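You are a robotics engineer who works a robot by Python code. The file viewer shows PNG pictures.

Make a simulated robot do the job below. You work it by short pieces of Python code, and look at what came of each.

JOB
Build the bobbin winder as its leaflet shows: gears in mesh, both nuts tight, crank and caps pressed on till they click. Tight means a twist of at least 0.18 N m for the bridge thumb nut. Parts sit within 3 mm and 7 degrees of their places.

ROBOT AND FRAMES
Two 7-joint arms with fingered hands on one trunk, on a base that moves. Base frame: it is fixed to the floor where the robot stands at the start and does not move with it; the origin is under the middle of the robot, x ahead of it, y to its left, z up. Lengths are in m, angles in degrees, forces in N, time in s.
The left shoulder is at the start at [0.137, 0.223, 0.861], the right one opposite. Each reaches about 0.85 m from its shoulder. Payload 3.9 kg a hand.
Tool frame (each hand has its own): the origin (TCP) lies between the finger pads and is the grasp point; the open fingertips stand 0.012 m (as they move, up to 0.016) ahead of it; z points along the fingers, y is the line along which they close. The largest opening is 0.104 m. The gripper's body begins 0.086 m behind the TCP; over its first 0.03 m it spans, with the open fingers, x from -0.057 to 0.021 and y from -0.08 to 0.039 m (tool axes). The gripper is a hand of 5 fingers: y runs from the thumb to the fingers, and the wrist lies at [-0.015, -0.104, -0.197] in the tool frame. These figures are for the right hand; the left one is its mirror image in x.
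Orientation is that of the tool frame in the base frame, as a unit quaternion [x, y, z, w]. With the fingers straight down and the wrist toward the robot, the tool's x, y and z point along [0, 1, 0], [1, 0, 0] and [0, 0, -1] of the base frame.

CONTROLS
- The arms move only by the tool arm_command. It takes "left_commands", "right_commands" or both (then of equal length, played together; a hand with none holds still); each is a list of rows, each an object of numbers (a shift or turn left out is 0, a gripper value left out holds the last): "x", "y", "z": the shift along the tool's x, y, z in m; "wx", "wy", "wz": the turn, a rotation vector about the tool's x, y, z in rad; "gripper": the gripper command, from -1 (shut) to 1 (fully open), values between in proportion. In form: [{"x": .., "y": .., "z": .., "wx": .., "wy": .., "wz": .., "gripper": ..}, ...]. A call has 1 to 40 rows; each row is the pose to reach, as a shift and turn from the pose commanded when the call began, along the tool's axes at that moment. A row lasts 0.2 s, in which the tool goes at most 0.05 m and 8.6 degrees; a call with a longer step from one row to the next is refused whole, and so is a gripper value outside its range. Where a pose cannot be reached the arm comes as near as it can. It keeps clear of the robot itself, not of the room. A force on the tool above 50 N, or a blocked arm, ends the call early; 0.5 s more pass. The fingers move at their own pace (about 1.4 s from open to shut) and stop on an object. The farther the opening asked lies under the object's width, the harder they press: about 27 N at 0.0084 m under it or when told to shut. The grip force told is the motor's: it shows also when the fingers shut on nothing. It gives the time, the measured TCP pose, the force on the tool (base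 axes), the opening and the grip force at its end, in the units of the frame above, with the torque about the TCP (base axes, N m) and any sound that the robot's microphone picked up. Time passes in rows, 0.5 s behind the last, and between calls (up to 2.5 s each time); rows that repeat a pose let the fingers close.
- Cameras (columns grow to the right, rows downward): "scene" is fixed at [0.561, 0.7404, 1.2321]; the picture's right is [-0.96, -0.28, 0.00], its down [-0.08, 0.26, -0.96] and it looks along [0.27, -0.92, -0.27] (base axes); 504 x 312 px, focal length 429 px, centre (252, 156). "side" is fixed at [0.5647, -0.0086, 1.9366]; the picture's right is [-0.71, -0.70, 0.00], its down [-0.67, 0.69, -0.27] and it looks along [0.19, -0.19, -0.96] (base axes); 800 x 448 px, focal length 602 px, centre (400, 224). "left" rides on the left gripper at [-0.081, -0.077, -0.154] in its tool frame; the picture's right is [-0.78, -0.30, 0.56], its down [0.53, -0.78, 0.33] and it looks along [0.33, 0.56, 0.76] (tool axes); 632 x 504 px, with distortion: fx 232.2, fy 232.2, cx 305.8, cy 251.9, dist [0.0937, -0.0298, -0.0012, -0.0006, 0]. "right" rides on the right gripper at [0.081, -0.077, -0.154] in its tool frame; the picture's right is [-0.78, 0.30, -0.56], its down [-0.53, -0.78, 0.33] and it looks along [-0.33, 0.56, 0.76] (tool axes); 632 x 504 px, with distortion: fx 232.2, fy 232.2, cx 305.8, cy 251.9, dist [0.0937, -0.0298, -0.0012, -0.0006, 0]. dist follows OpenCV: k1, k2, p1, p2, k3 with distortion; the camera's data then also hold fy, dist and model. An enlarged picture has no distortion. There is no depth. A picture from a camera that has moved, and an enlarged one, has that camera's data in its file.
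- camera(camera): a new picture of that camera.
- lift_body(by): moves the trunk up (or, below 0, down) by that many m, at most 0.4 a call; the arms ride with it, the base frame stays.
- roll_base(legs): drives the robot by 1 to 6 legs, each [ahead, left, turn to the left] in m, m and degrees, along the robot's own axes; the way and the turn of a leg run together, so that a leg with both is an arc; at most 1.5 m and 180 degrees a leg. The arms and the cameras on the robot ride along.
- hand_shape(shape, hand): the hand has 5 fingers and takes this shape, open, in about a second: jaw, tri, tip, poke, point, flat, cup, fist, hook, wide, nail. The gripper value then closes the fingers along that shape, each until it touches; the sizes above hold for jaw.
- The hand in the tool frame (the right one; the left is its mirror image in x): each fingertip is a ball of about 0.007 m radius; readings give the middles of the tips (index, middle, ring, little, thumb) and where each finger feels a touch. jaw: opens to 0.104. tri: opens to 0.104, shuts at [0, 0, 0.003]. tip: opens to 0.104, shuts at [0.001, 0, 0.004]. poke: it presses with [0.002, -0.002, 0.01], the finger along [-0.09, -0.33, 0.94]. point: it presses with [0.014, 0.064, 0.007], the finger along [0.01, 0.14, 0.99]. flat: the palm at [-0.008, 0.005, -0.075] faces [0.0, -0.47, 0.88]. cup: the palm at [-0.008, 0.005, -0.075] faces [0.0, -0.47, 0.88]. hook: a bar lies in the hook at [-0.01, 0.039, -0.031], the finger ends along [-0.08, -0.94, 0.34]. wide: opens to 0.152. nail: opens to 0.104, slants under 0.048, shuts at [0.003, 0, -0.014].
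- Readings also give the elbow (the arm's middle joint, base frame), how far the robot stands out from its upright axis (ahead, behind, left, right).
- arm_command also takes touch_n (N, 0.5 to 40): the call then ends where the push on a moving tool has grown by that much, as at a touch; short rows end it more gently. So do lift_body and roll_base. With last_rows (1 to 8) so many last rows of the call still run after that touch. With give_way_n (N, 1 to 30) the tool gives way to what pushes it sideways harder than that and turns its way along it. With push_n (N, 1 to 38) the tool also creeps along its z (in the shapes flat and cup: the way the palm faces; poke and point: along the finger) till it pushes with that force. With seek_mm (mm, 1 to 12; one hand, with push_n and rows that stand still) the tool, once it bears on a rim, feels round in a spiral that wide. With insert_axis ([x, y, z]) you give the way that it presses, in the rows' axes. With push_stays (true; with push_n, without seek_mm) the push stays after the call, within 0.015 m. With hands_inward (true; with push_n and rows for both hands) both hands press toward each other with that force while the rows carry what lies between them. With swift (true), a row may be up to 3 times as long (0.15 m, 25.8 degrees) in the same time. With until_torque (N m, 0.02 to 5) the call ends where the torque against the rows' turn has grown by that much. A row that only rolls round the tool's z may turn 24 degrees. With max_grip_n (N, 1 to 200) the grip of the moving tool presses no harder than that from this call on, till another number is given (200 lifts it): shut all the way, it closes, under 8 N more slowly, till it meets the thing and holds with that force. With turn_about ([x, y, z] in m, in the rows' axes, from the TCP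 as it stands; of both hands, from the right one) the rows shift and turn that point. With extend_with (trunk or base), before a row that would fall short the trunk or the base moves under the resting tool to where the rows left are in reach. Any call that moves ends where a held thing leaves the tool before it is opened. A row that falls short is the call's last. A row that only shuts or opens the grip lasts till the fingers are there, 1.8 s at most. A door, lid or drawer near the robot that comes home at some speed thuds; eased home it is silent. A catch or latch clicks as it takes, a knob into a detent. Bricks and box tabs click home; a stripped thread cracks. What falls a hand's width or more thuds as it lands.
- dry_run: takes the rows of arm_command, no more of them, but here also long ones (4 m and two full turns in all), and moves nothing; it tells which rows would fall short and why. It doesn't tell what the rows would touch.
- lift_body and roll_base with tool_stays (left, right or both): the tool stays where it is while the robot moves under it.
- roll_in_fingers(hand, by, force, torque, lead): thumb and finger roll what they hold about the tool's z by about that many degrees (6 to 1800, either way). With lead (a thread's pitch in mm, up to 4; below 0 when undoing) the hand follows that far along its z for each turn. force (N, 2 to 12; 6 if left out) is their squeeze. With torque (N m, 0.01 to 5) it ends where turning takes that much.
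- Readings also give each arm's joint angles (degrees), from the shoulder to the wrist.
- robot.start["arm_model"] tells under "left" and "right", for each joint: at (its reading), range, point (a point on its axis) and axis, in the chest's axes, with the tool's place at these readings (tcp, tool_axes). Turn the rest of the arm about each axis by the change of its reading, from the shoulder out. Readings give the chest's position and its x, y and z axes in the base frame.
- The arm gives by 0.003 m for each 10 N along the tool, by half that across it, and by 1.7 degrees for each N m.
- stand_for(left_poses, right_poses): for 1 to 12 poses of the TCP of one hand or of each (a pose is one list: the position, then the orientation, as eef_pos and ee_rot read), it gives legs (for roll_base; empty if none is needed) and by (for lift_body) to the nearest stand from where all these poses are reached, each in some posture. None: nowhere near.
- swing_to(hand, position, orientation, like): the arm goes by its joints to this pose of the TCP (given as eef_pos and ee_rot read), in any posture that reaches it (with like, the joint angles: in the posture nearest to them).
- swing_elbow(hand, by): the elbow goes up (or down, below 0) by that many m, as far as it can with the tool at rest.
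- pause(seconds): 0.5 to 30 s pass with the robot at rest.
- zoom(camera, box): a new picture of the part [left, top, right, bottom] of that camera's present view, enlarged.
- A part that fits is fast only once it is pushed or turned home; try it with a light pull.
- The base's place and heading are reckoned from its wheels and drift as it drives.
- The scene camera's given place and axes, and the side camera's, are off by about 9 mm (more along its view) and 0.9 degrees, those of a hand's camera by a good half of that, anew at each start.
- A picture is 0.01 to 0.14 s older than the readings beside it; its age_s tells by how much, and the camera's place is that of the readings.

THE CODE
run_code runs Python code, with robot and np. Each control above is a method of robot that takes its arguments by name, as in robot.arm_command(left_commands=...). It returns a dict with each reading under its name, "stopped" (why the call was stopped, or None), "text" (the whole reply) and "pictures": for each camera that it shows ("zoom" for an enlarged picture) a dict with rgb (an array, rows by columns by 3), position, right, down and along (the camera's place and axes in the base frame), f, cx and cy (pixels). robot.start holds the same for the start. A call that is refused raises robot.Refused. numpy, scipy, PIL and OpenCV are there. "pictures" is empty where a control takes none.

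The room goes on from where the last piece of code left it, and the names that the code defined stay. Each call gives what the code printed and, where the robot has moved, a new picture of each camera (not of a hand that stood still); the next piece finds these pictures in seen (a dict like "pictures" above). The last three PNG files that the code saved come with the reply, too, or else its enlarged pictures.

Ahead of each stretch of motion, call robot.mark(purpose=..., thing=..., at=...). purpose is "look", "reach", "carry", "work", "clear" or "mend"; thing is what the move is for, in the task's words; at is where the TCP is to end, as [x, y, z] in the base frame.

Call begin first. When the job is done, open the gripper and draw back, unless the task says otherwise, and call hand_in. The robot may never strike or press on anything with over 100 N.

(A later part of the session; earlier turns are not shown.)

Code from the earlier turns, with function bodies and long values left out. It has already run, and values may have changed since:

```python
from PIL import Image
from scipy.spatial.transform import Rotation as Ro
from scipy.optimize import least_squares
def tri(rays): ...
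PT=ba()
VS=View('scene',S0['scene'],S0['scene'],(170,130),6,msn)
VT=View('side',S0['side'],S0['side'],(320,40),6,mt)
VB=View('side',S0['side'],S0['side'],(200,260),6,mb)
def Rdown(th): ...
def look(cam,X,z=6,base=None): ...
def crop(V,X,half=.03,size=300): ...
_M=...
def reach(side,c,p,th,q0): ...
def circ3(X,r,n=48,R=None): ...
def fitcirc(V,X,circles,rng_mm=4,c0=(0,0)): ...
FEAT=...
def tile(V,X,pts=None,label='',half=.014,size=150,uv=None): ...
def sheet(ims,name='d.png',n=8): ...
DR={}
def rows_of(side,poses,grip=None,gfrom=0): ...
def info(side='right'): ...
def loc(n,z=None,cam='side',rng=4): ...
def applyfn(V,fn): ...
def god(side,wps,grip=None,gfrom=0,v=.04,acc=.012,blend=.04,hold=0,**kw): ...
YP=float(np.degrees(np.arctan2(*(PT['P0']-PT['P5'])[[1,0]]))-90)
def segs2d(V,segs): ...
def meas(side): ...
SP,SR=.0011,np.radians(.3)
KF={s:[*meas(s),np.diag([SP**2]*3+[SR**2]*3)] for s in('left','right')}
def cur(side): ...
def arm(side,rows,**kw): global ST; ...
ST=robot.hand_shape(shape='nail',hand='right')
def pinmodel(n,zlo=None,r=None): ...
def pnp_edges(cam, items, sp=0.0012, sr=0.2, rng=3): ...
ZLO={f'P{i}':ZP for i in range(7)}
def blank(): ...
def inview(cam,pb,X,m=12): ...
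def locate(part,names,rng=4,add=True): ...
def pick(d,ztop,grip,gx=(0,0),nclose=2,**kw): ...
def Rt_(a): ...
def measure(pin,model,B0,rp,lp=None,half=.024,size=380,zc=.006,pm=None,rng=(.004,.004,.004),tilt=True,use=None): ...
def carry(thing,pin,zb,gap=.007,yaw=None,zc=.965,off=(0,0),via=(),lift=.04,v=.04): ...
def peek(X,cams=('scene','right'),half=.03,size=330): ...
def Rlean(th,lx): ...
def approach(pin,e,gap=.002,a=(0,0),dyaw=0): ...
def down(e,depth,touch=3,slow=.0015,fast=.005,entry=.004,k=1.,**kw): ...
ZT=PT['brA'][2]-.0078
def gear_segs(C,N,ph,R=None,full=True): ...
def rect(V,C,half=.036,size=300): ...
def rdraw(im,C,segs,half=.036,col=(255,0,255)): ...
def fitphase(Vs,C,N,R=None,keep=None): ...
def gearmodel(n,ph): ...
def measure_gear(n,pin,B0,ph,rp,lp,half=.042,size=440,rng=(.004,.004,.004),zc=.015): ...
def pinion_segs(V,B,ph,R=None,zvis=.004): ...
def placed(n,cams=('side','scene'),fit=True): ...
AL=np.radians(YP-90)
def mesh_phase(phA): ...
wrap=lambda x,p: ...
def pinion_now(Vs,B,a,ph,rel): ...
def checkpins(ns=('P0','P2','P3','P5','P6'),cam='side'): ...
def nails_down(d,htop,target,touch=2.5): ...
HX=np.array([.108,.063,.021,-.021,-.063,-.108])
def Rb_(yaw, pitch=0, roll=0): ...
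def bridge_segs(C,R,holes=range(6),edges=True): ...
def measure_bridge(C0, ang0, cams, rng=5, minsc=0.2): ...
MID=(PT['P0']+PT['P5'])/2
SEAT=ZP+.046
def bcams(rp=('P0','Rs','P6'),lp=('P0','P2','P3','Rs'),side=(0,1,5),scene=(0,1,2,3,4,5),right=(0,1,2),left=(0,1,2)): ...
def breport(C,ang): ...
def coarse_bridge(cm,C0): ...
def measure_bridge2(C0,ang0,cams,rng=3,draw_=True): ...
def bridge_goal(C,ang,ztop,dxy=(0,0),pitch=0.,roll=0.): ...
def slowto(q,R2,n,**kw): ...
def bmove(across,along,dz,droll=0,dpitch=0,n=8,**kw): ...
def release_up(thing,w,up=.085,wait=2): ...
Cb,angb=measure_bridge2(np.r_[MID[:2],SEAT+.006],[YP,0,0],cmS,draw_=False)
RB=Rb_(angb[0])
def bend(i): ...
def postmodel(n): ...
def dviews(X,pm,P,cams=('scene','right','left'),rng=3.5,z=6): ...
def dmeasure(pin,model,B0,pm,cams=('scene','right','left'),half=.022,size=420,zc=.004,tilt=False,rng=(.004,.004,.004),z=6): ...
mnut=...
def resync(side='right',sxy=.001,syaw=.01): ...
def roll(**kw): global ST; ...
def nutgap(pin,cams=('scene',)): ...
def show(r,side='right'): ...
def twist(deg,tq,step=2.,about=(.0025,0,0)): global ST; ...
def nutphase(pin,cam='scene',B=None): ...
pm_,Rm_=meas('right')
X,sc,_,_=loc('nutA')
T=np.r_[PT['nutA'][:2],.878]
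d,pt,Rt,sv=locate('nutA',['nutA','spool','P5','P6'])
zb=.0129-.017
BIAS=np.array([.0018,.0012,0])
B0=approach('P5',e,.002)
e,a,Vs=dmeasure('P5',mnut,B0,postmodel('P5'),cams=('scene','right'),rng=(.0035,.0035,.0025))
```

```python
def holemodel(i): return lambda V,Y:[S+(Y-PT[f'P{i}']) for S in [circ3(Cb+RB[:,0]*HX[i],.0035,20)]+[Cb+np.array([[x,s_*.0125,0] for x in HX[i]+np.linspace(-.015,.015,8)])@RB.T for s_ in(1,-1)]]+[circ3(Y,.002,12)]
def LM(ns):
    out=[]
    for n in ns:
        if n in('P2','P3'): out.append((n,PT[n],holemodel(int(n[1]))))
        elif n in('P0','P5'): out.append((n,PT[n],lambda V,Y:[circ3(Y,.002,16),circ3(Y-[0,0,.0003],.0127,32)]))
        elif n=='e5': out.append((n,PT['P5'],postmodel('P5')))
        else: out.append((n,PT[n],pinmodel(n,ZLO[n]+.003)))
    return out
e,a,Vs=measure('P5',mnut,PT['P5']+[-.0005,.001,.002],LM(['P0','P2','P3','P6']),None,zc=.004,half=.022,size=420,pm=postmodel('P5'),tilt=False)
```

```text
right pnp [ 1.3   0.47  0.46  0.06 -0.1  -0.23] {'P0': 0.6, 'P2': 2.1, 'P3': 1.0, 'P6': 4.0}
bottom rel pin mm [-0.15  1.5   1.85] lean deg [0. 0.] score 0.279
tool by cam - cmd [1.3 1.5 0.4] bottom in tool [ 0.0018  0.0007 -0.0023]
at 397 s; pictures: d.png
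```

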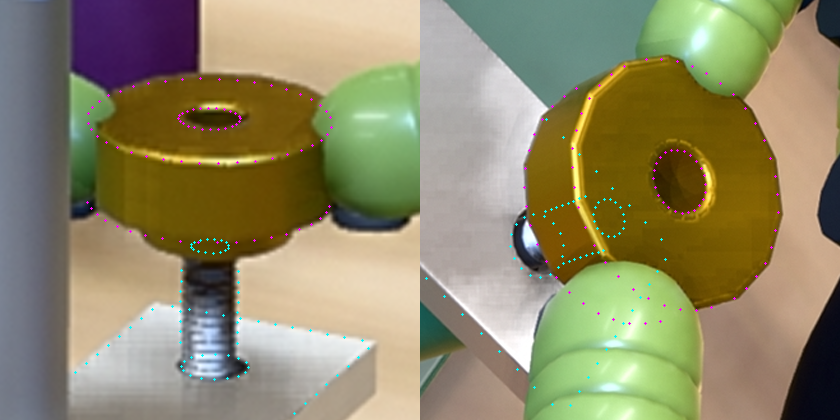

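```python
p,R=cur('right'); q=p+[.0004,-.0007,0]; z0=p[2]-e[2]
arm('right',rows_of('right',[(q,R)]*18),push_n=2.5); print('depth',z0-cur('right')[0][2])
Bn=nutgap('P5')
```

```text
t=400.8 right p=[ 0.7445 -0.0484  0.9056] yaw=5.0 tilt=[ 0.04 -0.08] F=[1.8, -2.1, 2.8] T=[0.03, 0.0, -0.04] w=0.018 g=5.7
   | right_mean force: [0.89, -0.52, 0.5]
   | right_touch: [[0.0033, 0.0123, -0.0126], -, -, -, [0.0023, -0.012, -0.0145]]
   innov [ -0.3  -0.4 -12. ] [-0.08 -0.15 -0.07]
depth 0.009968236125836194
collar over bridge mm 3.65 xy [0.1 0. ] 0.288
at 401 s; pictures: scene, right, side, d.png
```

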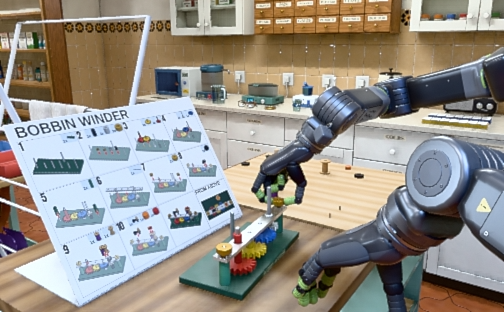

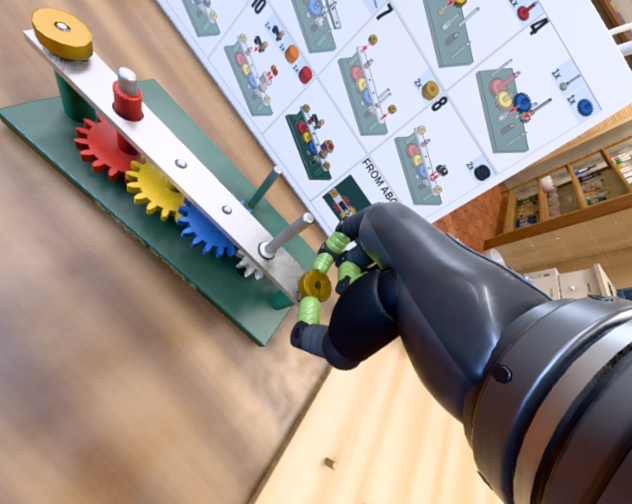

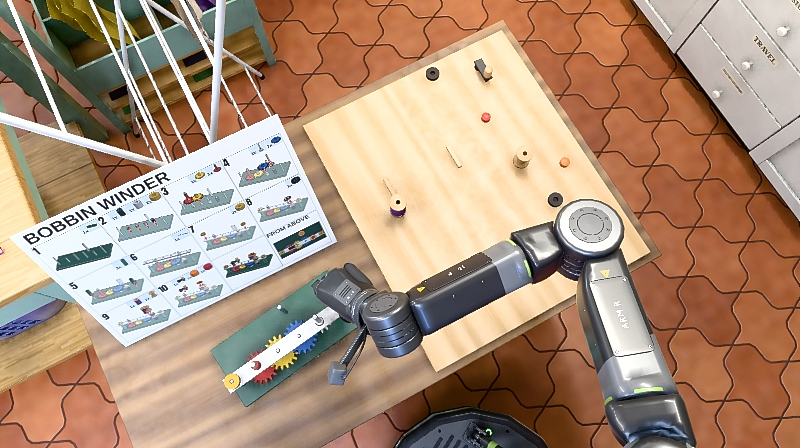

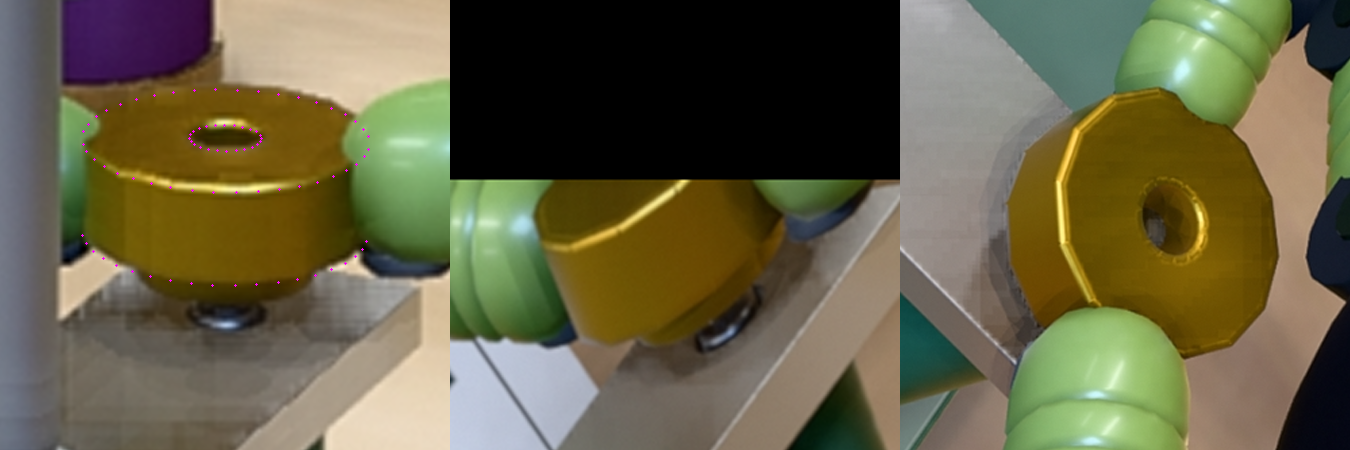

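```python
robot.mark(purpose='work',thing='bridge thumb nut',at=[float(PT['P5'][0]),float(PT['P5'][1]),.9015])
roll(by=960,lead=1,force=7)
Bn=nutgap('P5'); gap=(Bn[2]-SEAT-.006)*1000+.15
if gap>.3 and not ST['stopped']:
    roll(by=float(min(900,gap*360+90)),lead=1,force=7); Bn=nutgap('P5')
```

```text
t=456.2 right p=[ 0.7441 -0.0487  0.9021] yaw=4.9 tilt=[ 0.06 -0.1 ] F=[0.4, -0.5, 0.4] T=[-0.05, 0.01, -0.01] w=0.0247 g=0.2
   | fingers rolled: 958.0
   | strokes: 28
[[0.0099, 0.0199, -0.0131], [-0.0089, -0.0038, -0.0515], [-0.0255, -0.0057, -0.0592], [-0.0378, -0.0066, -0.0656], [-0.0054, -0.0189, -0.0147]]
collar over bridge mm 0.4 xy [0.1 0. ] 0.289
t=478.9 right p=[ 0.7444 -0.0485  0.9012] yaw=4.9 tilt=[ 0.07 -0.12] F=[-0.5, 0.2, 0.1] T=[0.01, 0.02, -0.04] w=0.0272 g=0.1
   | right_mean force: [0.55, -0.19, 0.2]
   | fingers rolled: 285.0
   | strokes: 10
[[0.0101, 0.0206, -0.0137], [-0.0088, -0.0024, -0.0513], [-0.0255, -0.0057, -0.0592], [-0.0375, -0.0058, -0.065], [-0.0044, -0.0203, -0.0151]]
collar over bridge mm -0.35 xy [0.1 0. ] 0.303
at 479 s; pictures: scene, right, side, d.png
```

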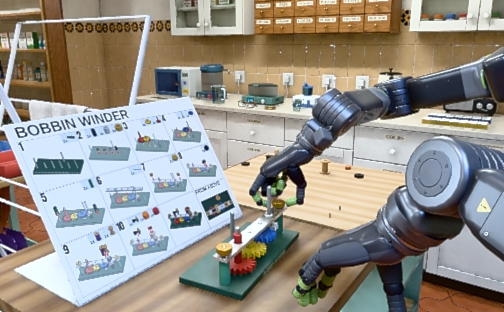

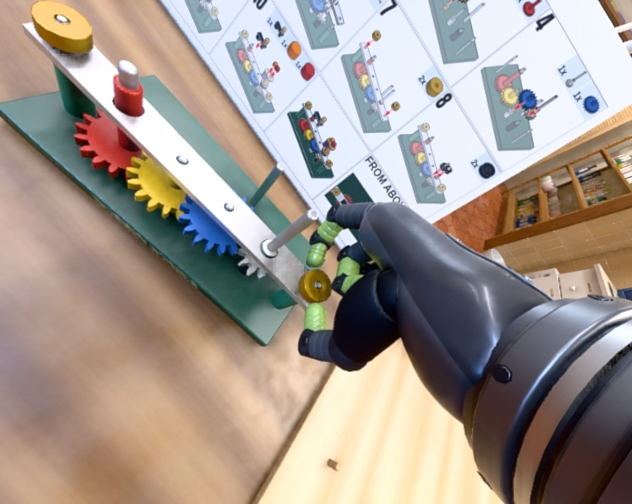

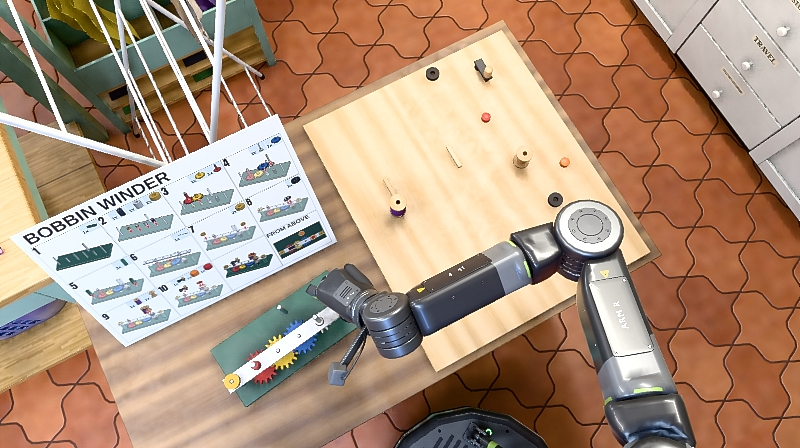

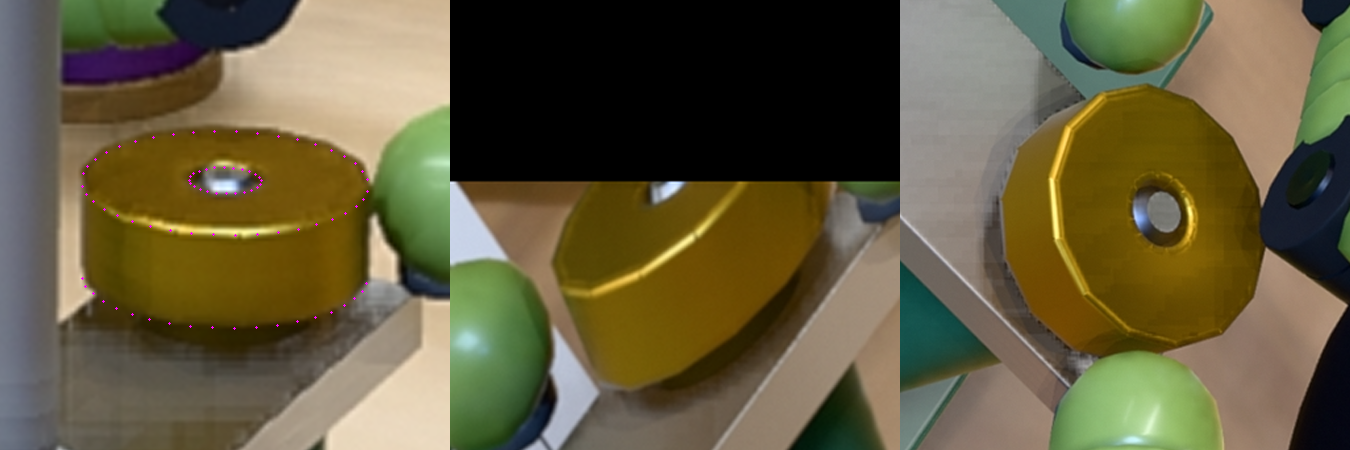

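```python
arm('right',[dict(z=-.0003,gripper=-1)]*4,max_grip_n=18); print(ST['right_fingertips'])
X=PT['P5']-[0,0,.005]; im0=crop(look('scene',PT['P5']),X,.02,420)[0]
twist(40,.26,about=(.002,-.001,0))
Image.fromarray(np.hstack([im0,crop(look('scene',PT['P5']),X,.02,420)[0],crop(look('right',X),X,.024,420)[0]])).save('d.png')
```

```text
t=480.7 right p=[ 0.7443 -0.0484  0.9013] yaw=5.1 tilt=[ 0.05 -0.14] F=[0.9, 0.3, 0.9] T=[0.0, 0.03, 0.12] w=0.0192 g=18.1
   | right_mean force: [0.79, 0.12, -0.09]
   | right_touch: [[0.0011, 0.0128, -0.0133], -, -, -, [0.0034, -0.0119, -0.0145]]
   innov [-0.2  0.3 -0.5] [-0.29  0.13  0.32]
[[0.003, 0.0172, -0.0134], [-0.0091, -0.0038, -0.0564], [-0.0254, -0.0071, -0.0637], [-0.0358, -0.0071, -0.0685], [0.0017, -0.0167, -0.0154]]
t=485.5 right p=[ 0.7428 -0.0482  0.901 ] yaw=-34.7 tilt=[ 0.05 -0.13] F=[-1.3, 3.8, 0.3] T=[0.01, 0.0, 0.23] w=0.0182 g=17.7
   | right_touch: [[0.002, 0.0116, -0.0137], -, -, -, [0.0012, -0.0127, -0.0156]]
   innov [-0.   1.8 -0.9] [0.14 0.06 0.69]
[[0.0033, 0.0158, -0.0143], [-0.0081, -0.0022, -0.0582], [-0.0255, -0.0046, -0.0662], [-0.0362, -0.0069, -0.0711], [-0.0001, -0.0167, -0.0149]]
at 486 s; pictures: scene, right, side, d.png
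```

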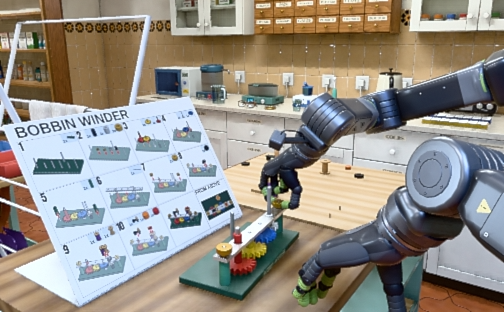

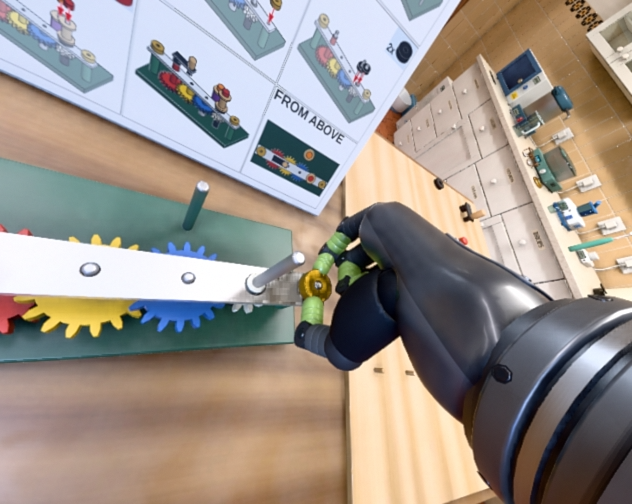

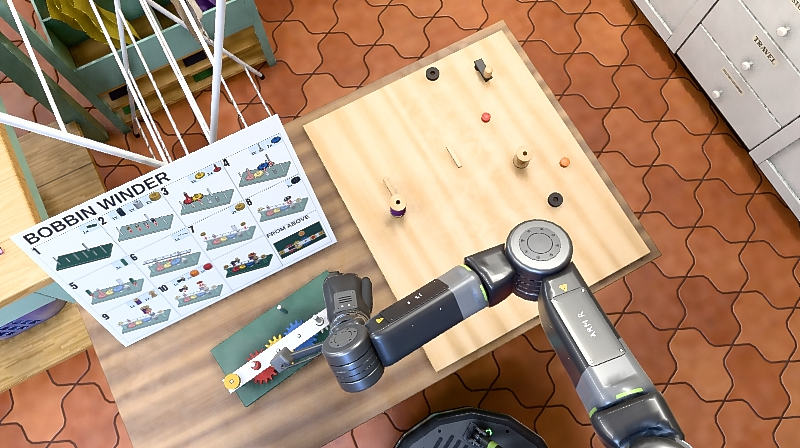

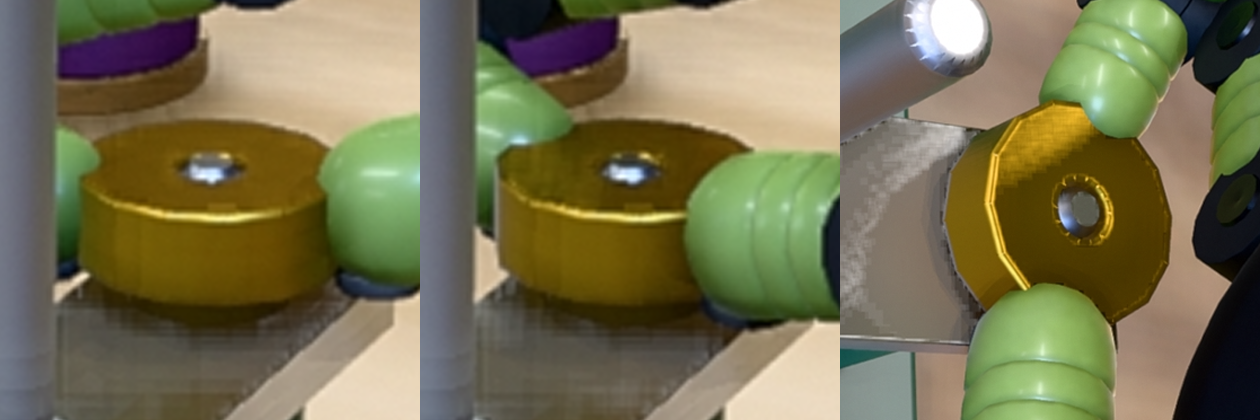

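```python
print(ST['right_joint angles'],[l for l in ST['text'].split('\n') if 'allow' in l])
twist(20,.09,step=1.5,about=(.002,-.001,0))
print([l for l in ST['text'].split('\n') if 'allow' in l])
peek(X,('scene','right'),half=.022,size=330)
```

```text
[65.5, 37.2, -72.6, 107.4, 34.2, -107.6, 102.6] ["right joints allow a turn about the tool's z of: [70.0, -260.0]"]
t=489.2 right p=[ 0.7421 -0.0483  0.901 ] yaw=-50.0 tilt=[ 0.07 -0.14] F=[-2.6, 2.2, 0.5] T=[-0.08, -0.09, 0.29] w=0.0182 g=18.2
   | right_touch: [[0.0015, 0.0124, -0.0135], -, -, -, [0.0032, -0.0117, -0.0152]]
   | stopped in row 13 (right hand): the torque grew by the amount asked; the commanded pose is now the measured one
   innov [-0.8 -1.   0. ] [-0.15 -0.17 -0.05]
[[0.0033, 0.0158, -0.0143], [-0.0081, -0.0022, -0.0582], [-0.0255, -0.0046, -0.0662], [-0.0362, -0.0069, -0.0711], [0.0017, -0.0169, -0.015]]
["right joints allow a turn about the tool's z of: [60.0, -270.0]"]
at 489 s; pictures: scene, right, side, d.png
```

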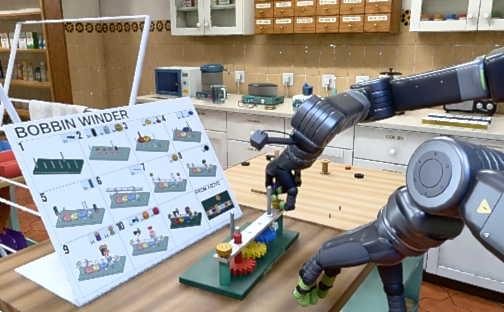

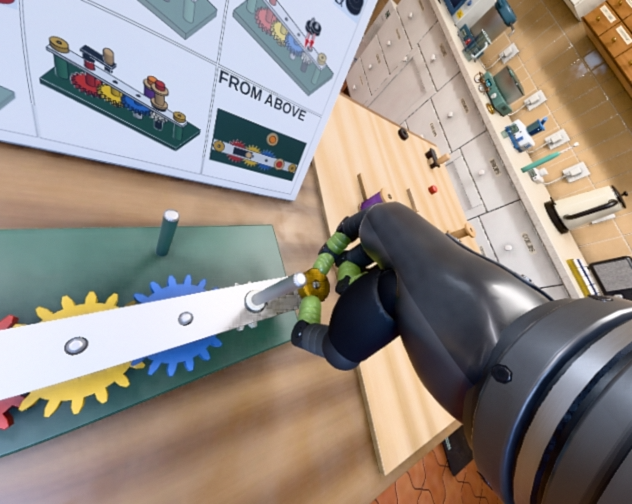

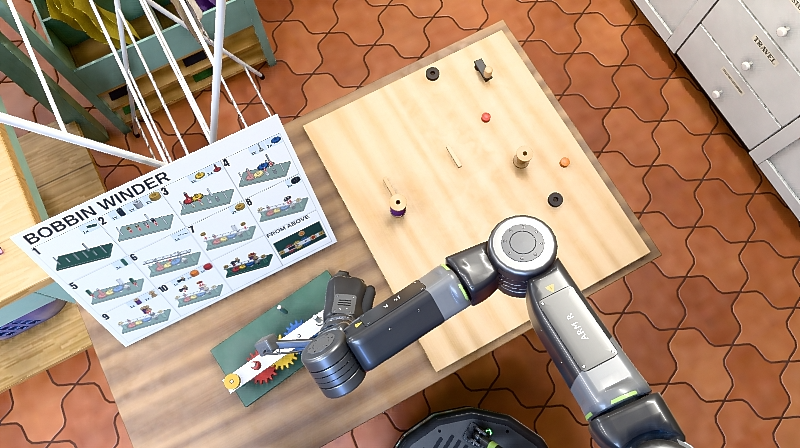

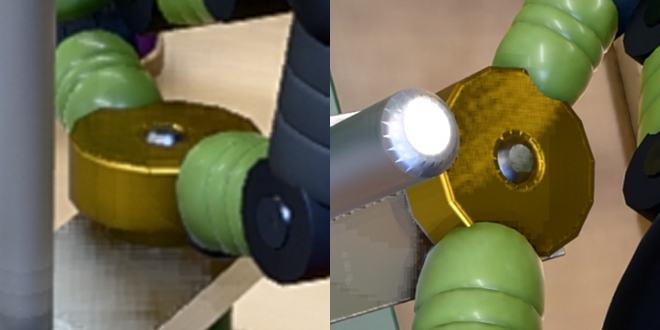

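```python
resync(sxy=.002,syaw=.02)
release_up('bridge thumb nut',.036,.08)
# crank geometry from the start pictures
for nm,a_,b_ in [('knob top',(1012,175),(641,115))]:
    print(nm,tri([(VT.o,VT.ray(*a_)),(VS.o,VS.ray(*b_))]))
cs_=[VT.onz(*uv,ZT+.016) for uv in[(924,127),(970,110),(1036,226),(990,246)]]; print(np.array(cs_))
def chest2(bx,by,h,lift):
    f=-lift/.28; pit=np.radians(1.7+25.4*f); Rz=Ro.from_euler('z',h,degrees=True).as_matrix()
    return np.array([bx,by,0])+Rz@np.array([-.020+.125*f,-.0025,1.188-.31*f]),Rz@Ro.from_euler('y',pit).as_matrix()
def best(c,p,th):
    out=[]
    for q0 in([45,70,-50,90,50,-60,50],[70,30,-75,90,40,-90,80],[60,50,-40,40,20,-70,120]):
        q,e_,el=reach('right',c,p,th,q0); rg=_M['right'][5]; mg=np.minimum(q-rg[:,0],rg[:,1]-q); out.append((e_>1e-3,-mg.min(),e_,q,el))
    o=min(out,key=lambda t:t[:2]); return f"e{o[2]*1000:.0f} m{-o[1]:.0f} j4={o[3][3]:.0f} j6={o[3][5]:.0f} ez={o[4][2]:.2f}"
for h,t in[(26,0.),(30,.01)]:
    n=-.337; bx=.947*(n+.543)+.32*t; by=-.32*(n+.543)+.947*t; print('stand',round(bx,3),round(by,3),h)
    for lift,TG in[(0,[('washA',.841,-15),('washB',.841,-25),('washB',.92,-25),('bob',.87,-15),('spool',.885,0),('W',1.0,10),('P6',.97,5),('P6',.9,5)]),(-.16,[('crank',.863,-107),('crank',.92,-107),('P1',.97,-10),('P1',.93,-10),('W',.99,10),('ocap',.84,-25),('rcap',.84,-20)])]:
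        c=chest2(bx,by,h,lift); print('  ',lift,' | '.join(f'{n_}:{best(c,[*PT[n_][:2],z],th)}' for n_,z,th in TG))
```

```text
t=492.0 right p=[ 0.7417 -0.0484  0.9797] yaw=-50.1 tilt=[ 0.09 -0.17] F=[-0.6, 0.1, 1.1] T=[0.03, 0.02, -0.03] w=0.0355 g=0.1
   innov [ 0.4  1.2 -2.6] [-0.13 -0.15 -0.25]
knob top [ 0.8773 -0.572   0.8887]
[[ 0.9182 -0.5784  0.863 ]
 [ 0.9115 -0.594   0.863 ]
 [ 0.8664 -0.5772  0.863 ]
 [ 0.8723 -0.5609  0.863 ]]
stand 0.195 -0.066 26
   0 washA:e0 m32 j4=34 j6=-45 ez=1.09 | washB:e0 m15 j4=129 j6=-42 ez=1.30 | washB:e0 m9 j4=135 j6=-36 ez=1.36 | bob:e0 m32 j4=112 j6=-26 ez=1.30 | spool:e0 m38 j4=106 j6=-62 ez=1.14 | W:e0 m25 j4=106 j6=-90 ez=1.15 | P6:e0 m30 j4=87 j6=-85 ez=1.14 | P6:e0 m35 j4=84 j6=-80 ez=1.10
   -0.16 crank:e0 m6 j4=41 j6=-109 ez=0.99 | crank:e0 m3 j4=35 j6=-112 ez=1.02 | P1:e0 m9 j4=85 j6=-106 ez=1.11 | P1:e0 m10 j4=88 j6=-105 ez=1.09 | W:e0 m12 j4=111 j6=-103 ez=1.09 | ocap:e54 m1 j4=124 j6=0 ez=1.25 | rcap:e0 m32 j4=101 j6=-52 ez=1.08
stand 0.198 -0.056 30
   0 washA:e0 m38 j4=40 j6=-42 ez=1.10 | washB:e0 m16 j4=128 j6=-39 ez=1.31 | washB:e0 m10 j4=134 j6=-32 ez=1.37 | bob:e0 m31 j4=112 j6=-27 ez=1.28 | spool:e0 m34 j4=110 j6=-59 ez=1.16 | W:e0 m24 j4=111 j6=-91 ez=1.15 | P6:e0 m28 j4=93 j6=-87 ez=1.14 | P6:e0 m34 j4=91 j6=-81 ez=1.10
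   -0.16 crank:e0 m6 j4=43 j6=-109 ez=0.99 | crank:e0 m3 j4=37 j6=-112 ez=1.01 | P1:e0 m9 j4=92 j6=-106 ez=1.12 | P1:e0 m9 j4=95 j6=-106 ez=1.09 | W:e0 m10 j4=116 j6=-105 ez=1.08 | ocap:e68 m1 j4=121 j6=5 ez=1.25 | rcap:e0 m25 j4=101 j6=-46 ez=1.10
at 492 s; pictures: scene, right, side
```

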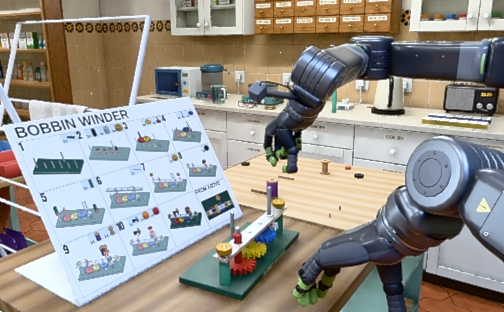

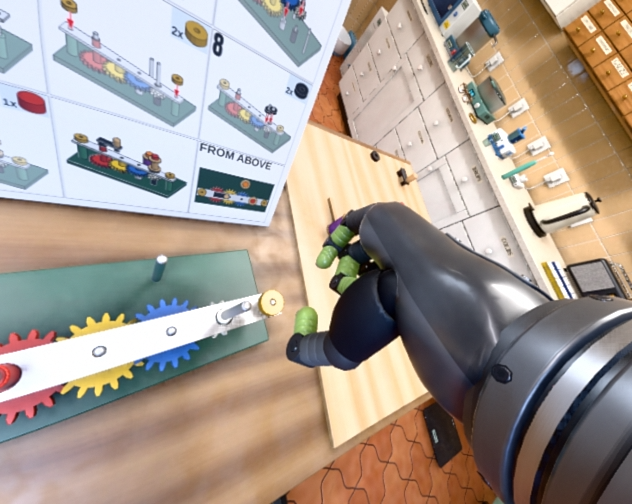

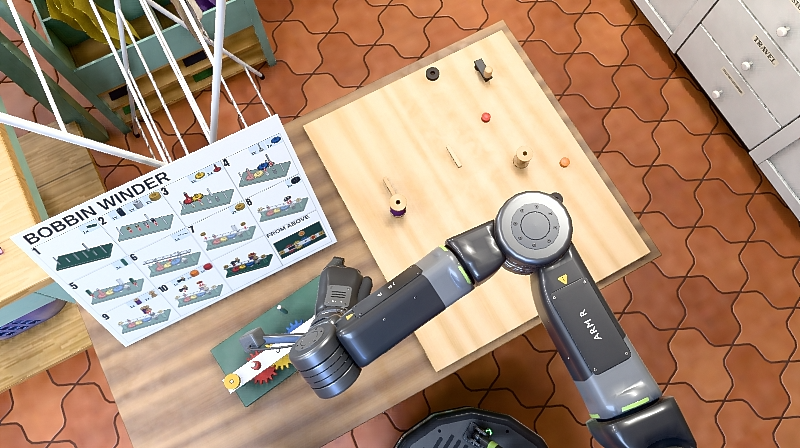

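```python
robot.mark(purpose='reach',thing='black washer',at=[float(PT['washA'][0]),float(PT['washA'][1]),.841])
ST=robot.roll_base(legs=[[-.062,-.1055,17.6]],tool_stays='both'); show(ST); show(ST,'left'); info(); print(ST['robot x, y, heading'],meas('right')[0],meas('left')[0])
pr,fr=pnp_edges('right',LM(['P2','P3','P5','P6']),sp=.004,sr=.6,rng=7)
pl,fl=pnp_edges('left',LM(['P0','P2','P3','P6']),sp=.004,sr=.6,rng=7)
ims=[]
for cam,pb,fn in(('right',pr,fr),('left',pl,fl)):
    for n,X,m in LM(['P0','P2','P3','P5','P6']):
        if inview(cam,pb,X): V=look(cam,X,6,pb); applyfn(V,fn); ims.append(tile(V,X,segs2d(V,m(V,X))[0],cam[0]+n,half=.018,size=150))
sheet(ims,n=9)
```

```text
t=495.1 right p=[ 0.7417 -0.0484  0.9797] yaw=-50.1 tilt=[ 0.09 -0.17] F=[-0.4, 0.7, 0.0] T=[-0.01, 0.01, 0.01] w=0.0355 g=0.0
t=495.1 left p=[0.5721 0.2721 0.9099] yaw=-29.8 tilt=[-0.11  0.2 ] F=[0.0, 0.1, -0.8] T=[0.0, -0.02, 0.01] w=0.1034 g=0.0
tips [[0.0018, 0.0247, -0.0133], [-0.0099, -0.004, -0.047], [-0.0247, -0.0069, -0.0546], [-0.0361, -0.008, -0.0618], [0.002, -0.0261, -0.0151]] 
q [94.4, 37.1, -94.3, 100.1, 66.7, -115.4, 136.4] elbow [0.6514, -0.2747, 1.1918] chest [0.1836, -0.0695, 1.1843]
[0.201, -0.0626, 28.8] [ 0.7437 -0.0421  0.9783] [0.5674 0.2728 0.9107]
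right pnp [ 3.94 -2.    2.23 -0.26 -0.47  0.04] {'P2': 9.8, 'P3': 2.3, 'P5': 0.7, 'P6': 0.4}
left pnp [-5.94 -5.05  1.01 -0.15  0.93  0.4 ] {'P0': 0.3, 'P2': 1.0, 'P3': 0.3, 'P6': 0.9}
at 495 s; pictures: scene, right, left, side, d.png
```

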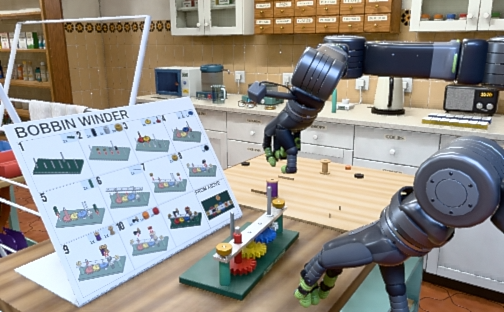

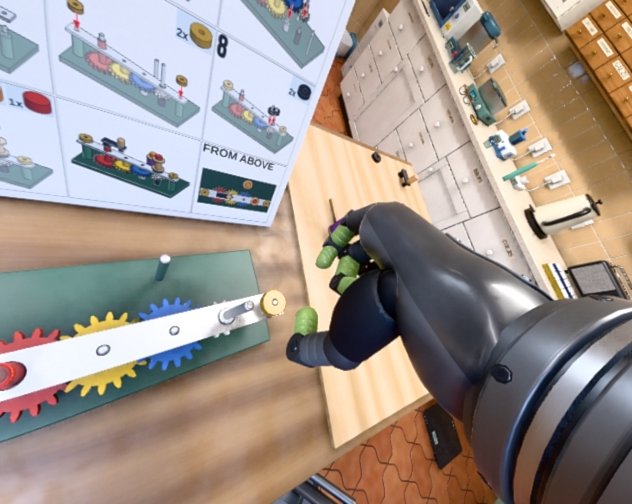

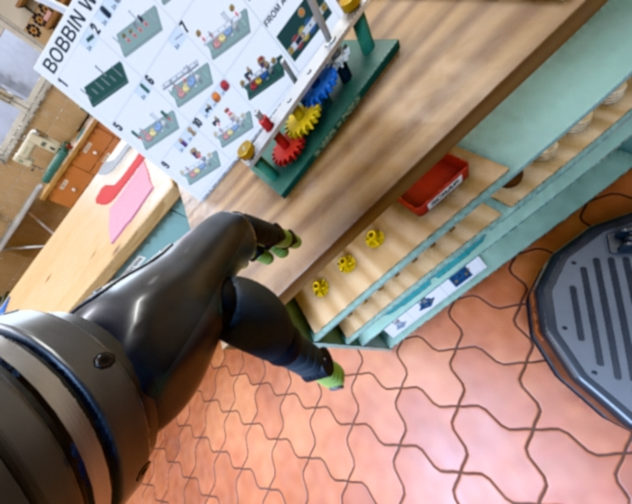

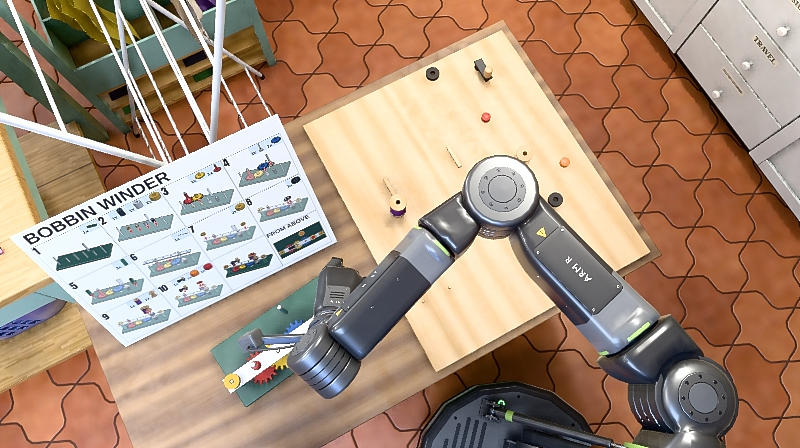

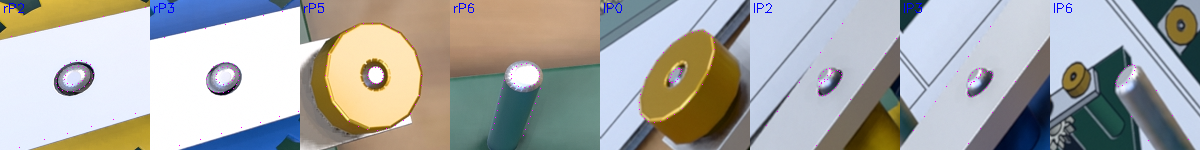

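```python
FEAT['P0']=[(.002,0),(.0127,-.0003)]; FEAT['P5']=FEAT['P0']; FEAT['P2']=FEAT['P3']=[(.002,0),(.003,-.001)]
def survey_fn(cam,pb,fn,names,rng=2.5):
    out={}
    for n in names:
        if not inview(cam,pb,PT[n]): continue
        V=look(cam,PT[n],6,pb); applyfn(V,fn); uv,pts,sc=fitcirc(V,PT[n],FEAT[n],rng)
        if sc>.2: out[n]=(V,uv)
    return pb,out,[]
def shift_map(d,th):
    global Cb,RB,YP,MID,AL
    Z=Ro.from_rotvec([0,0,th]).as_matrix(); D=np.r_[d,0]
    for n in PT: PT[n]=Z@PT[n]+D
    Cb=Z@Cb+D; RB=Z@RB; MID=Z@MID+D; YP+=np.degrees(th); AL+=th
    e=DR[0]; DR[0]=np.r_[(Z@np.r_[e[:2],0]+D)[:2],e[2]+th]
    for V in(VS,VT,VB): V.upd()
def redrift(svs,prior=(.02,.05)):
    c=np.array([.75,-.1,0])
    def res(x):
        Z=Ro.from_rotvec([0,0,x[2]]).as_matrix(); r=[]
        for k,sv in enumerate(svs):
            fn=x[3+6*k:9+6*k]
            for n,(V,uv) in sv[1].items(): applyfn(V,fn); r+=list((V.proj(c+Z@(PT[n]-c)+np.r_[x[:2],0])-uv)/np.hypot(.7,.2/V.mm(PT[n])))
            r+=list(fn[:3]/.0008)+list(fn[3:]/np.radians(.15))
        return np.r_[r,x[:2]/prior[0],x[2]/prior[1]]
    s=least_squares(res,np.zeros(3+6*len(svs)),x_scale=1e-3,loss='soft_l1',f_scale=1.5); x=s.x; Z=Ro.from_rotvec([0,0,x[2]]).as_matrix()
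    print('drift at work mm',(x[:2]*1000).round(1),'deg',round(np.degrees(x[2]),2),'max res',np.abs(res(x)).max().round(1),[list(sv[1]) for sv in svs])
    shift_map((c-Z@c)[:2]+x[:2],x[2])
s1=survey_fn('right',pr,fr,['P2','P3','P5','P6','washA'],4); s2=survey_fn('left',pl,fl,['P0','P2','P3','P6'],1.5)
redrift([s1,s2]); blank()
for s_ in('left','right'): KF[s_]=[*meas(s_),np.diag([SP**2*2]*3+[SR**2]*3)]
for n in('washA','washB','spool','bob'): X,sc,_,_=loc(n); print(n,((X-PT[n])*1000).round(1),round(float(sc),2),PT[n])
blank()
```

```text
drift at work mm [-0.8  3.5] deg 0.2 max res 5.1 [['P2', 'P3', 'P5', 'P6', 'washA'], ['P0', 'P2', 'P3', 'P6']]
washA [-0.1 -0.1  0. ] 0.41 [ 0.9629 -0.4999  0.8551]
washB [-0. -0.  0.] 0.41 [ 0.6109 -0.4711  0.8552]
spool [-0.  -0.1 -0. ] 0.4 [ 0.8107 -0.2472  0.8931]
bob [0. 0. 0.] 0.36 [ 0.7106 -0.4863  0.8852]
at 495 s; pictures: d.png
```

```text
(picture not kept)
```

```python
import inspect
for k,v in PT.items(): print(k,np.round(v,4),FEAT.get(k))
print(ZLO,BIAS)
a=robot.camera(camera='side')['pictures']['side']['rgb']; b=robot.camera(camera='scene')['pictures']['scene']['rgb']
Image.fromarray(a).resize((1600,896),Image.LANCZOS).save('a.png'); Image.fromarray(b).resize((1260,780),Image.LANCZOS).save('b.png')
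c=robot.camera(camera='right')['pictures']['right']['rgb']; d=robot.camera(camera='left')['pictures']['left']['rgb']
Image.fromarray(np.hstack([c,d])).save('c.png')
info(); print(cur('right'),cur('left'))
```

```text
P0 [0.7811 0.1708 0.9183] [(0.002, 0), (0.0127, -0.0003)]
P1 [0.7736 0.1265 0.8911] [(0.002, 0)]
P2 [0.7666 0.085  0.9071] [(0.002, 0), (0.003, -0.001)]
P3 [0.7596 0.0436 0.9071] [(0.002, 0), (0.003, -0.001)]
P4 [0.7526 0.0022 0.8911] [(0.002, 0)]
P5 [ 0.7451 -0.0422  0.9183] [(0.002, 0), (0.0127, -0.0003)]
P6 [0.8169 0.0339 0.9166] [(0.003, 0)]
b0 [ 0.7336 -0.2029  0.8531] [(0.0035, 0)]
b1 [ 0.7146 -0.2438  0.8531] [(0.0077, 0)]
b2 [ 0.697  -0.2819  0.8531] [(0.0035, 0)]
b3 [ 0.6792 -0.32    0.8531] [(0.0035, 0)]
b4 [ 0.6616 -0.3581  0.8531] [(0.0077, 0)]
b5 [ 0.6426 -0.3988  0.8531] [(0.0035, 0)]
blk [ 0.9903 -0.286   0.8754] [(0.0035, 0), (0.008, 0)]
blue [ 0.7668 -0.3261  0.8754] [(0.0035, 0), (0.007, 0)]
bob [ 0.7106 -0.4863  0.8852] [(0.0045, 0), (0.016, 0)]
brB [ 0.6294 -0.3314  0.8552] [(0.0035, 0), (0.008, 0)]
nutA [ 0.853  -0.1973  0.8599] [(0.0035, 0), (0.0125, 0)]
nutB [ 0.6016 -0.2422  0.8599] [(0.0035, 0), (0.0125, 0)]
ocap [ 0.6479 -0.5401  0.8589] None
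rcap [ 0.8203 -0.5029  0.8589] None
red [ 0.5388 -0.3581  0.9168] [(0.003, 0)]
silv [ 0.8478 -0.3877  0.8636] [(0.0035, 0), (0.008, 0)]
slA [ 0.6542 -0.1541  0.8931] [(0.0035, 0), (0.009, 0)]
slB [ 0.6381 -0.2067  0.8931] [(0.0035, 0), (0.009, 0)]
spool [ 0.8107 -0.2472  0.8931] [(0.0045, 0), (0.016, 0)]
washA [ 0.9629 -0.4999  0.8551] [(0.0045, 0), (0.014, 0)]
washB [ 0.6109 -0.4711  0.8552] [(0.0045, 0), (0.014, 0)]
wht [ 0.7555 -0.5457  0.93  ] [(0.0027, 0)]
yel [ 0.9    -0.4536  0.8841] [(0.0035, 0), (0.007, 0)]
crank [ 0.9054 -0.5758  0.8615] None
knob [ 0.8761 -0.567   0.885 ] None
brA [ 0.7048 -0.5333  0.8548] [(0.0035, 0), (0.008, 0)]
brB0 [ 0.5458 -0.2846  0.8548] None
W [0.7531 0.0021 0.9618] None
Rs [0.7737 0.1267 0.9307] None
bc [ 0.6881 -0.3009  0.8531] None
{'P0': np.float64(0.9030170335172328), 'P1': np.float64(0.8616170335172328), 'P2': np.float64(0.8960170335172328), 'P3': np.float64(0.8960170335172328), 'P4': np.float64(0.8806170335172329), 'P5': np.float64(0.9030170335172328), 'P6': np.float64(0.8536170335172328), 'W': np.float64(0.9080170335172328), 'Rs': np.float64(0.9200170335172329)} [0.0018 0.0012 0.    ]
tips [[0.0018, 0.0247, -0.0133], [-0.0099, -0.004, -0.047], [-0.0247, -0.0069, -0.0546], [-0.0361, -0.008, -0.0618], [0.002, -0.0261, -0.0151]] 
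q [94.4, 37.1, -94.3, 100.1, 66.7, -115.4, 136.4] elbow [0.6514, -0.2747, 1.1918] chest [0.1836, -0.0695, 1.1843]
(array([ 0.7437, -0.0421,  0.9783]), array([[ 0.7633,  0.646 ,  0.0033],
       [ 0.646 , -0.7633, -0.0031],
       [ 0.0005,  0.0044, -1.    ]])) (array([0.5674, 0.2728, 0.9107]), array([[ 0.4836,  0.8753,  0.0017],
       [ 0.8753, -0.4836,  0.001 ],
       [ 0.0017,  0.001 , -1.    ]]))
at 495 s; pictures: a.png, b.png, c.png
```

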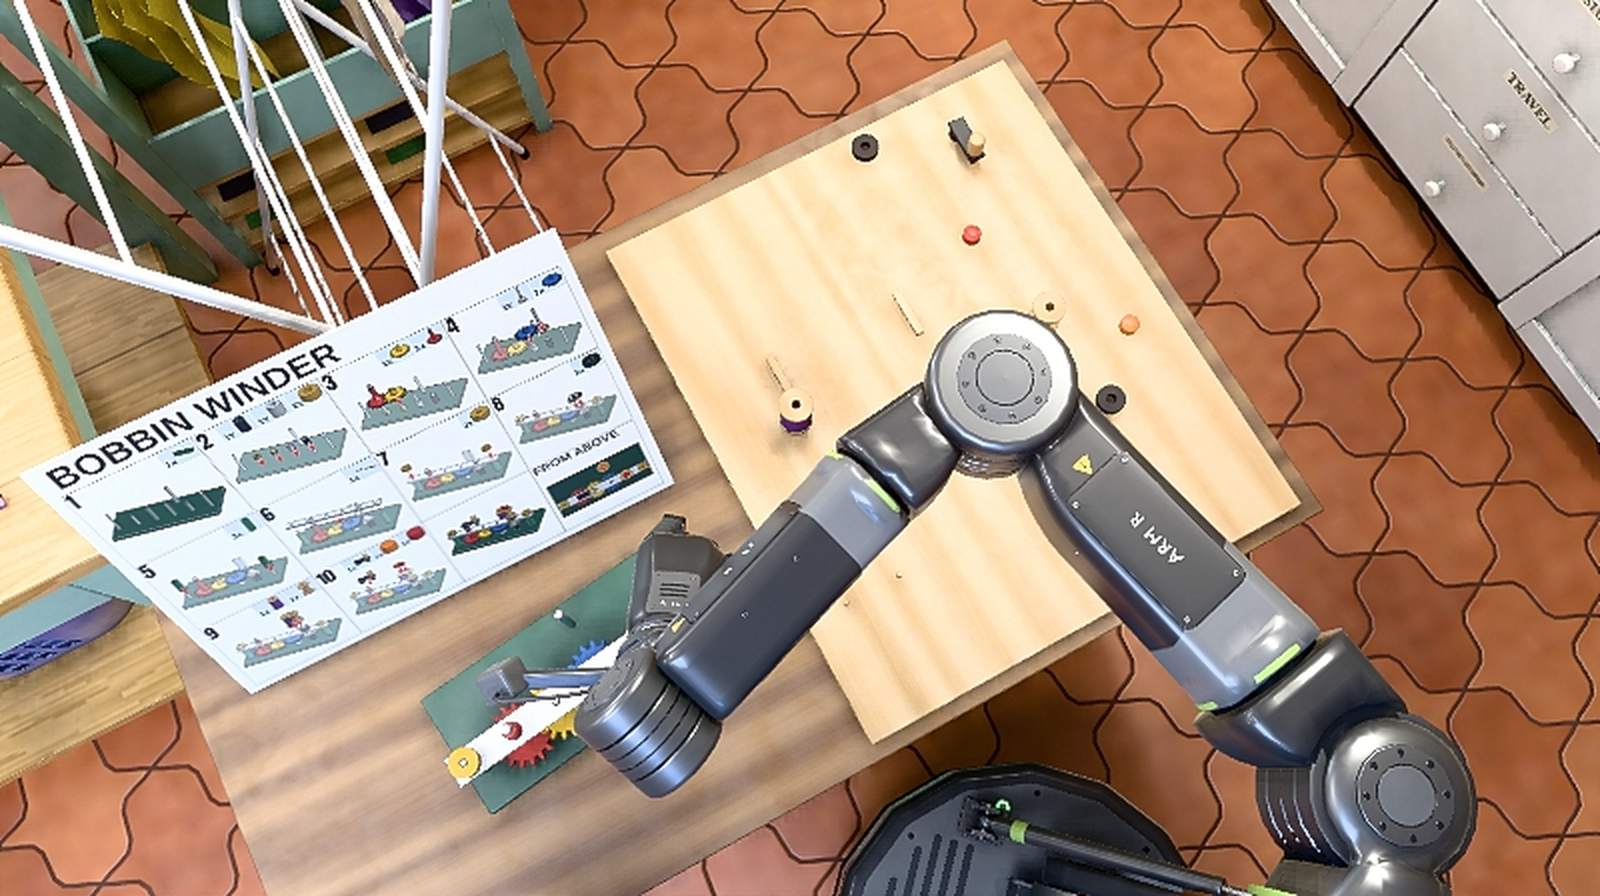

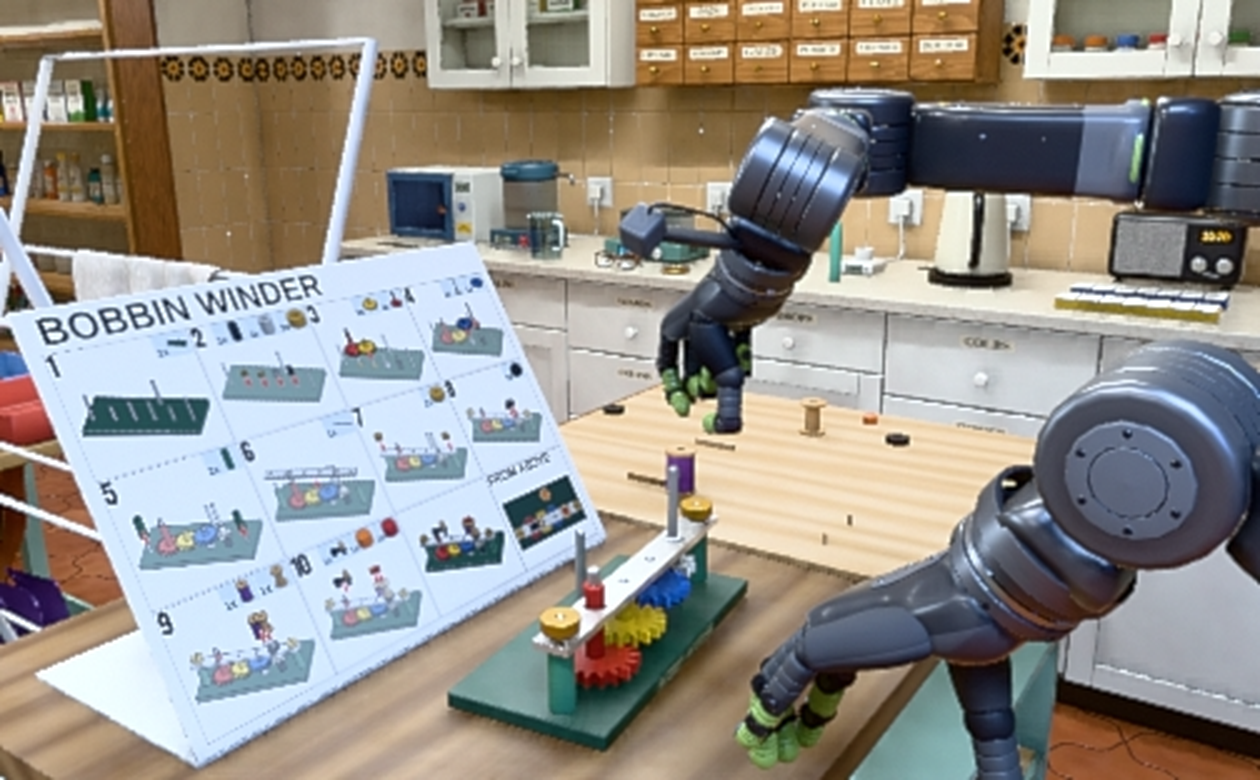

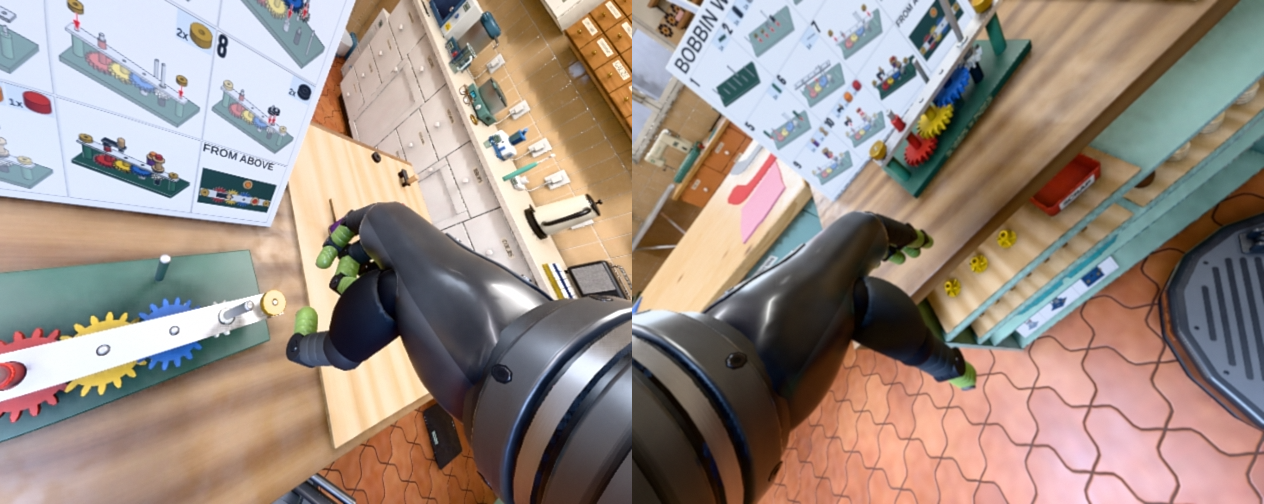

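```python
def zz(cam,box): return robot.zoom(camera=cam,box=box)['pictures']['zoom']['rgb']
i1=zz('right',[195,35,335,147]); i2=zz('right',[60,110,210,230]); i3=zz('right',[190,135,295,219]); i4=zz('right',[0,80,130,184])
Image.fromarray(np.vstack([np.hstack([i1,i2]),np.hstack([i3,i4])])).save('a.png')
j1=zz('side',[90,285,224,360]); j2=zz('side',[215,205,349,280])
Image.fromarray(np.vstack([j1,j2])).save('b.png')
k1=zz('scene',[55,205,175,280]); k2=zz('scene',[120,175,240,250])
Image.fromarray(np.hstack([k1,k2])).resize((1512,468),Image.LANCZOS).save('c.png')
```

```text
at 495 s; pictures: a.png, b.png, c.png
```

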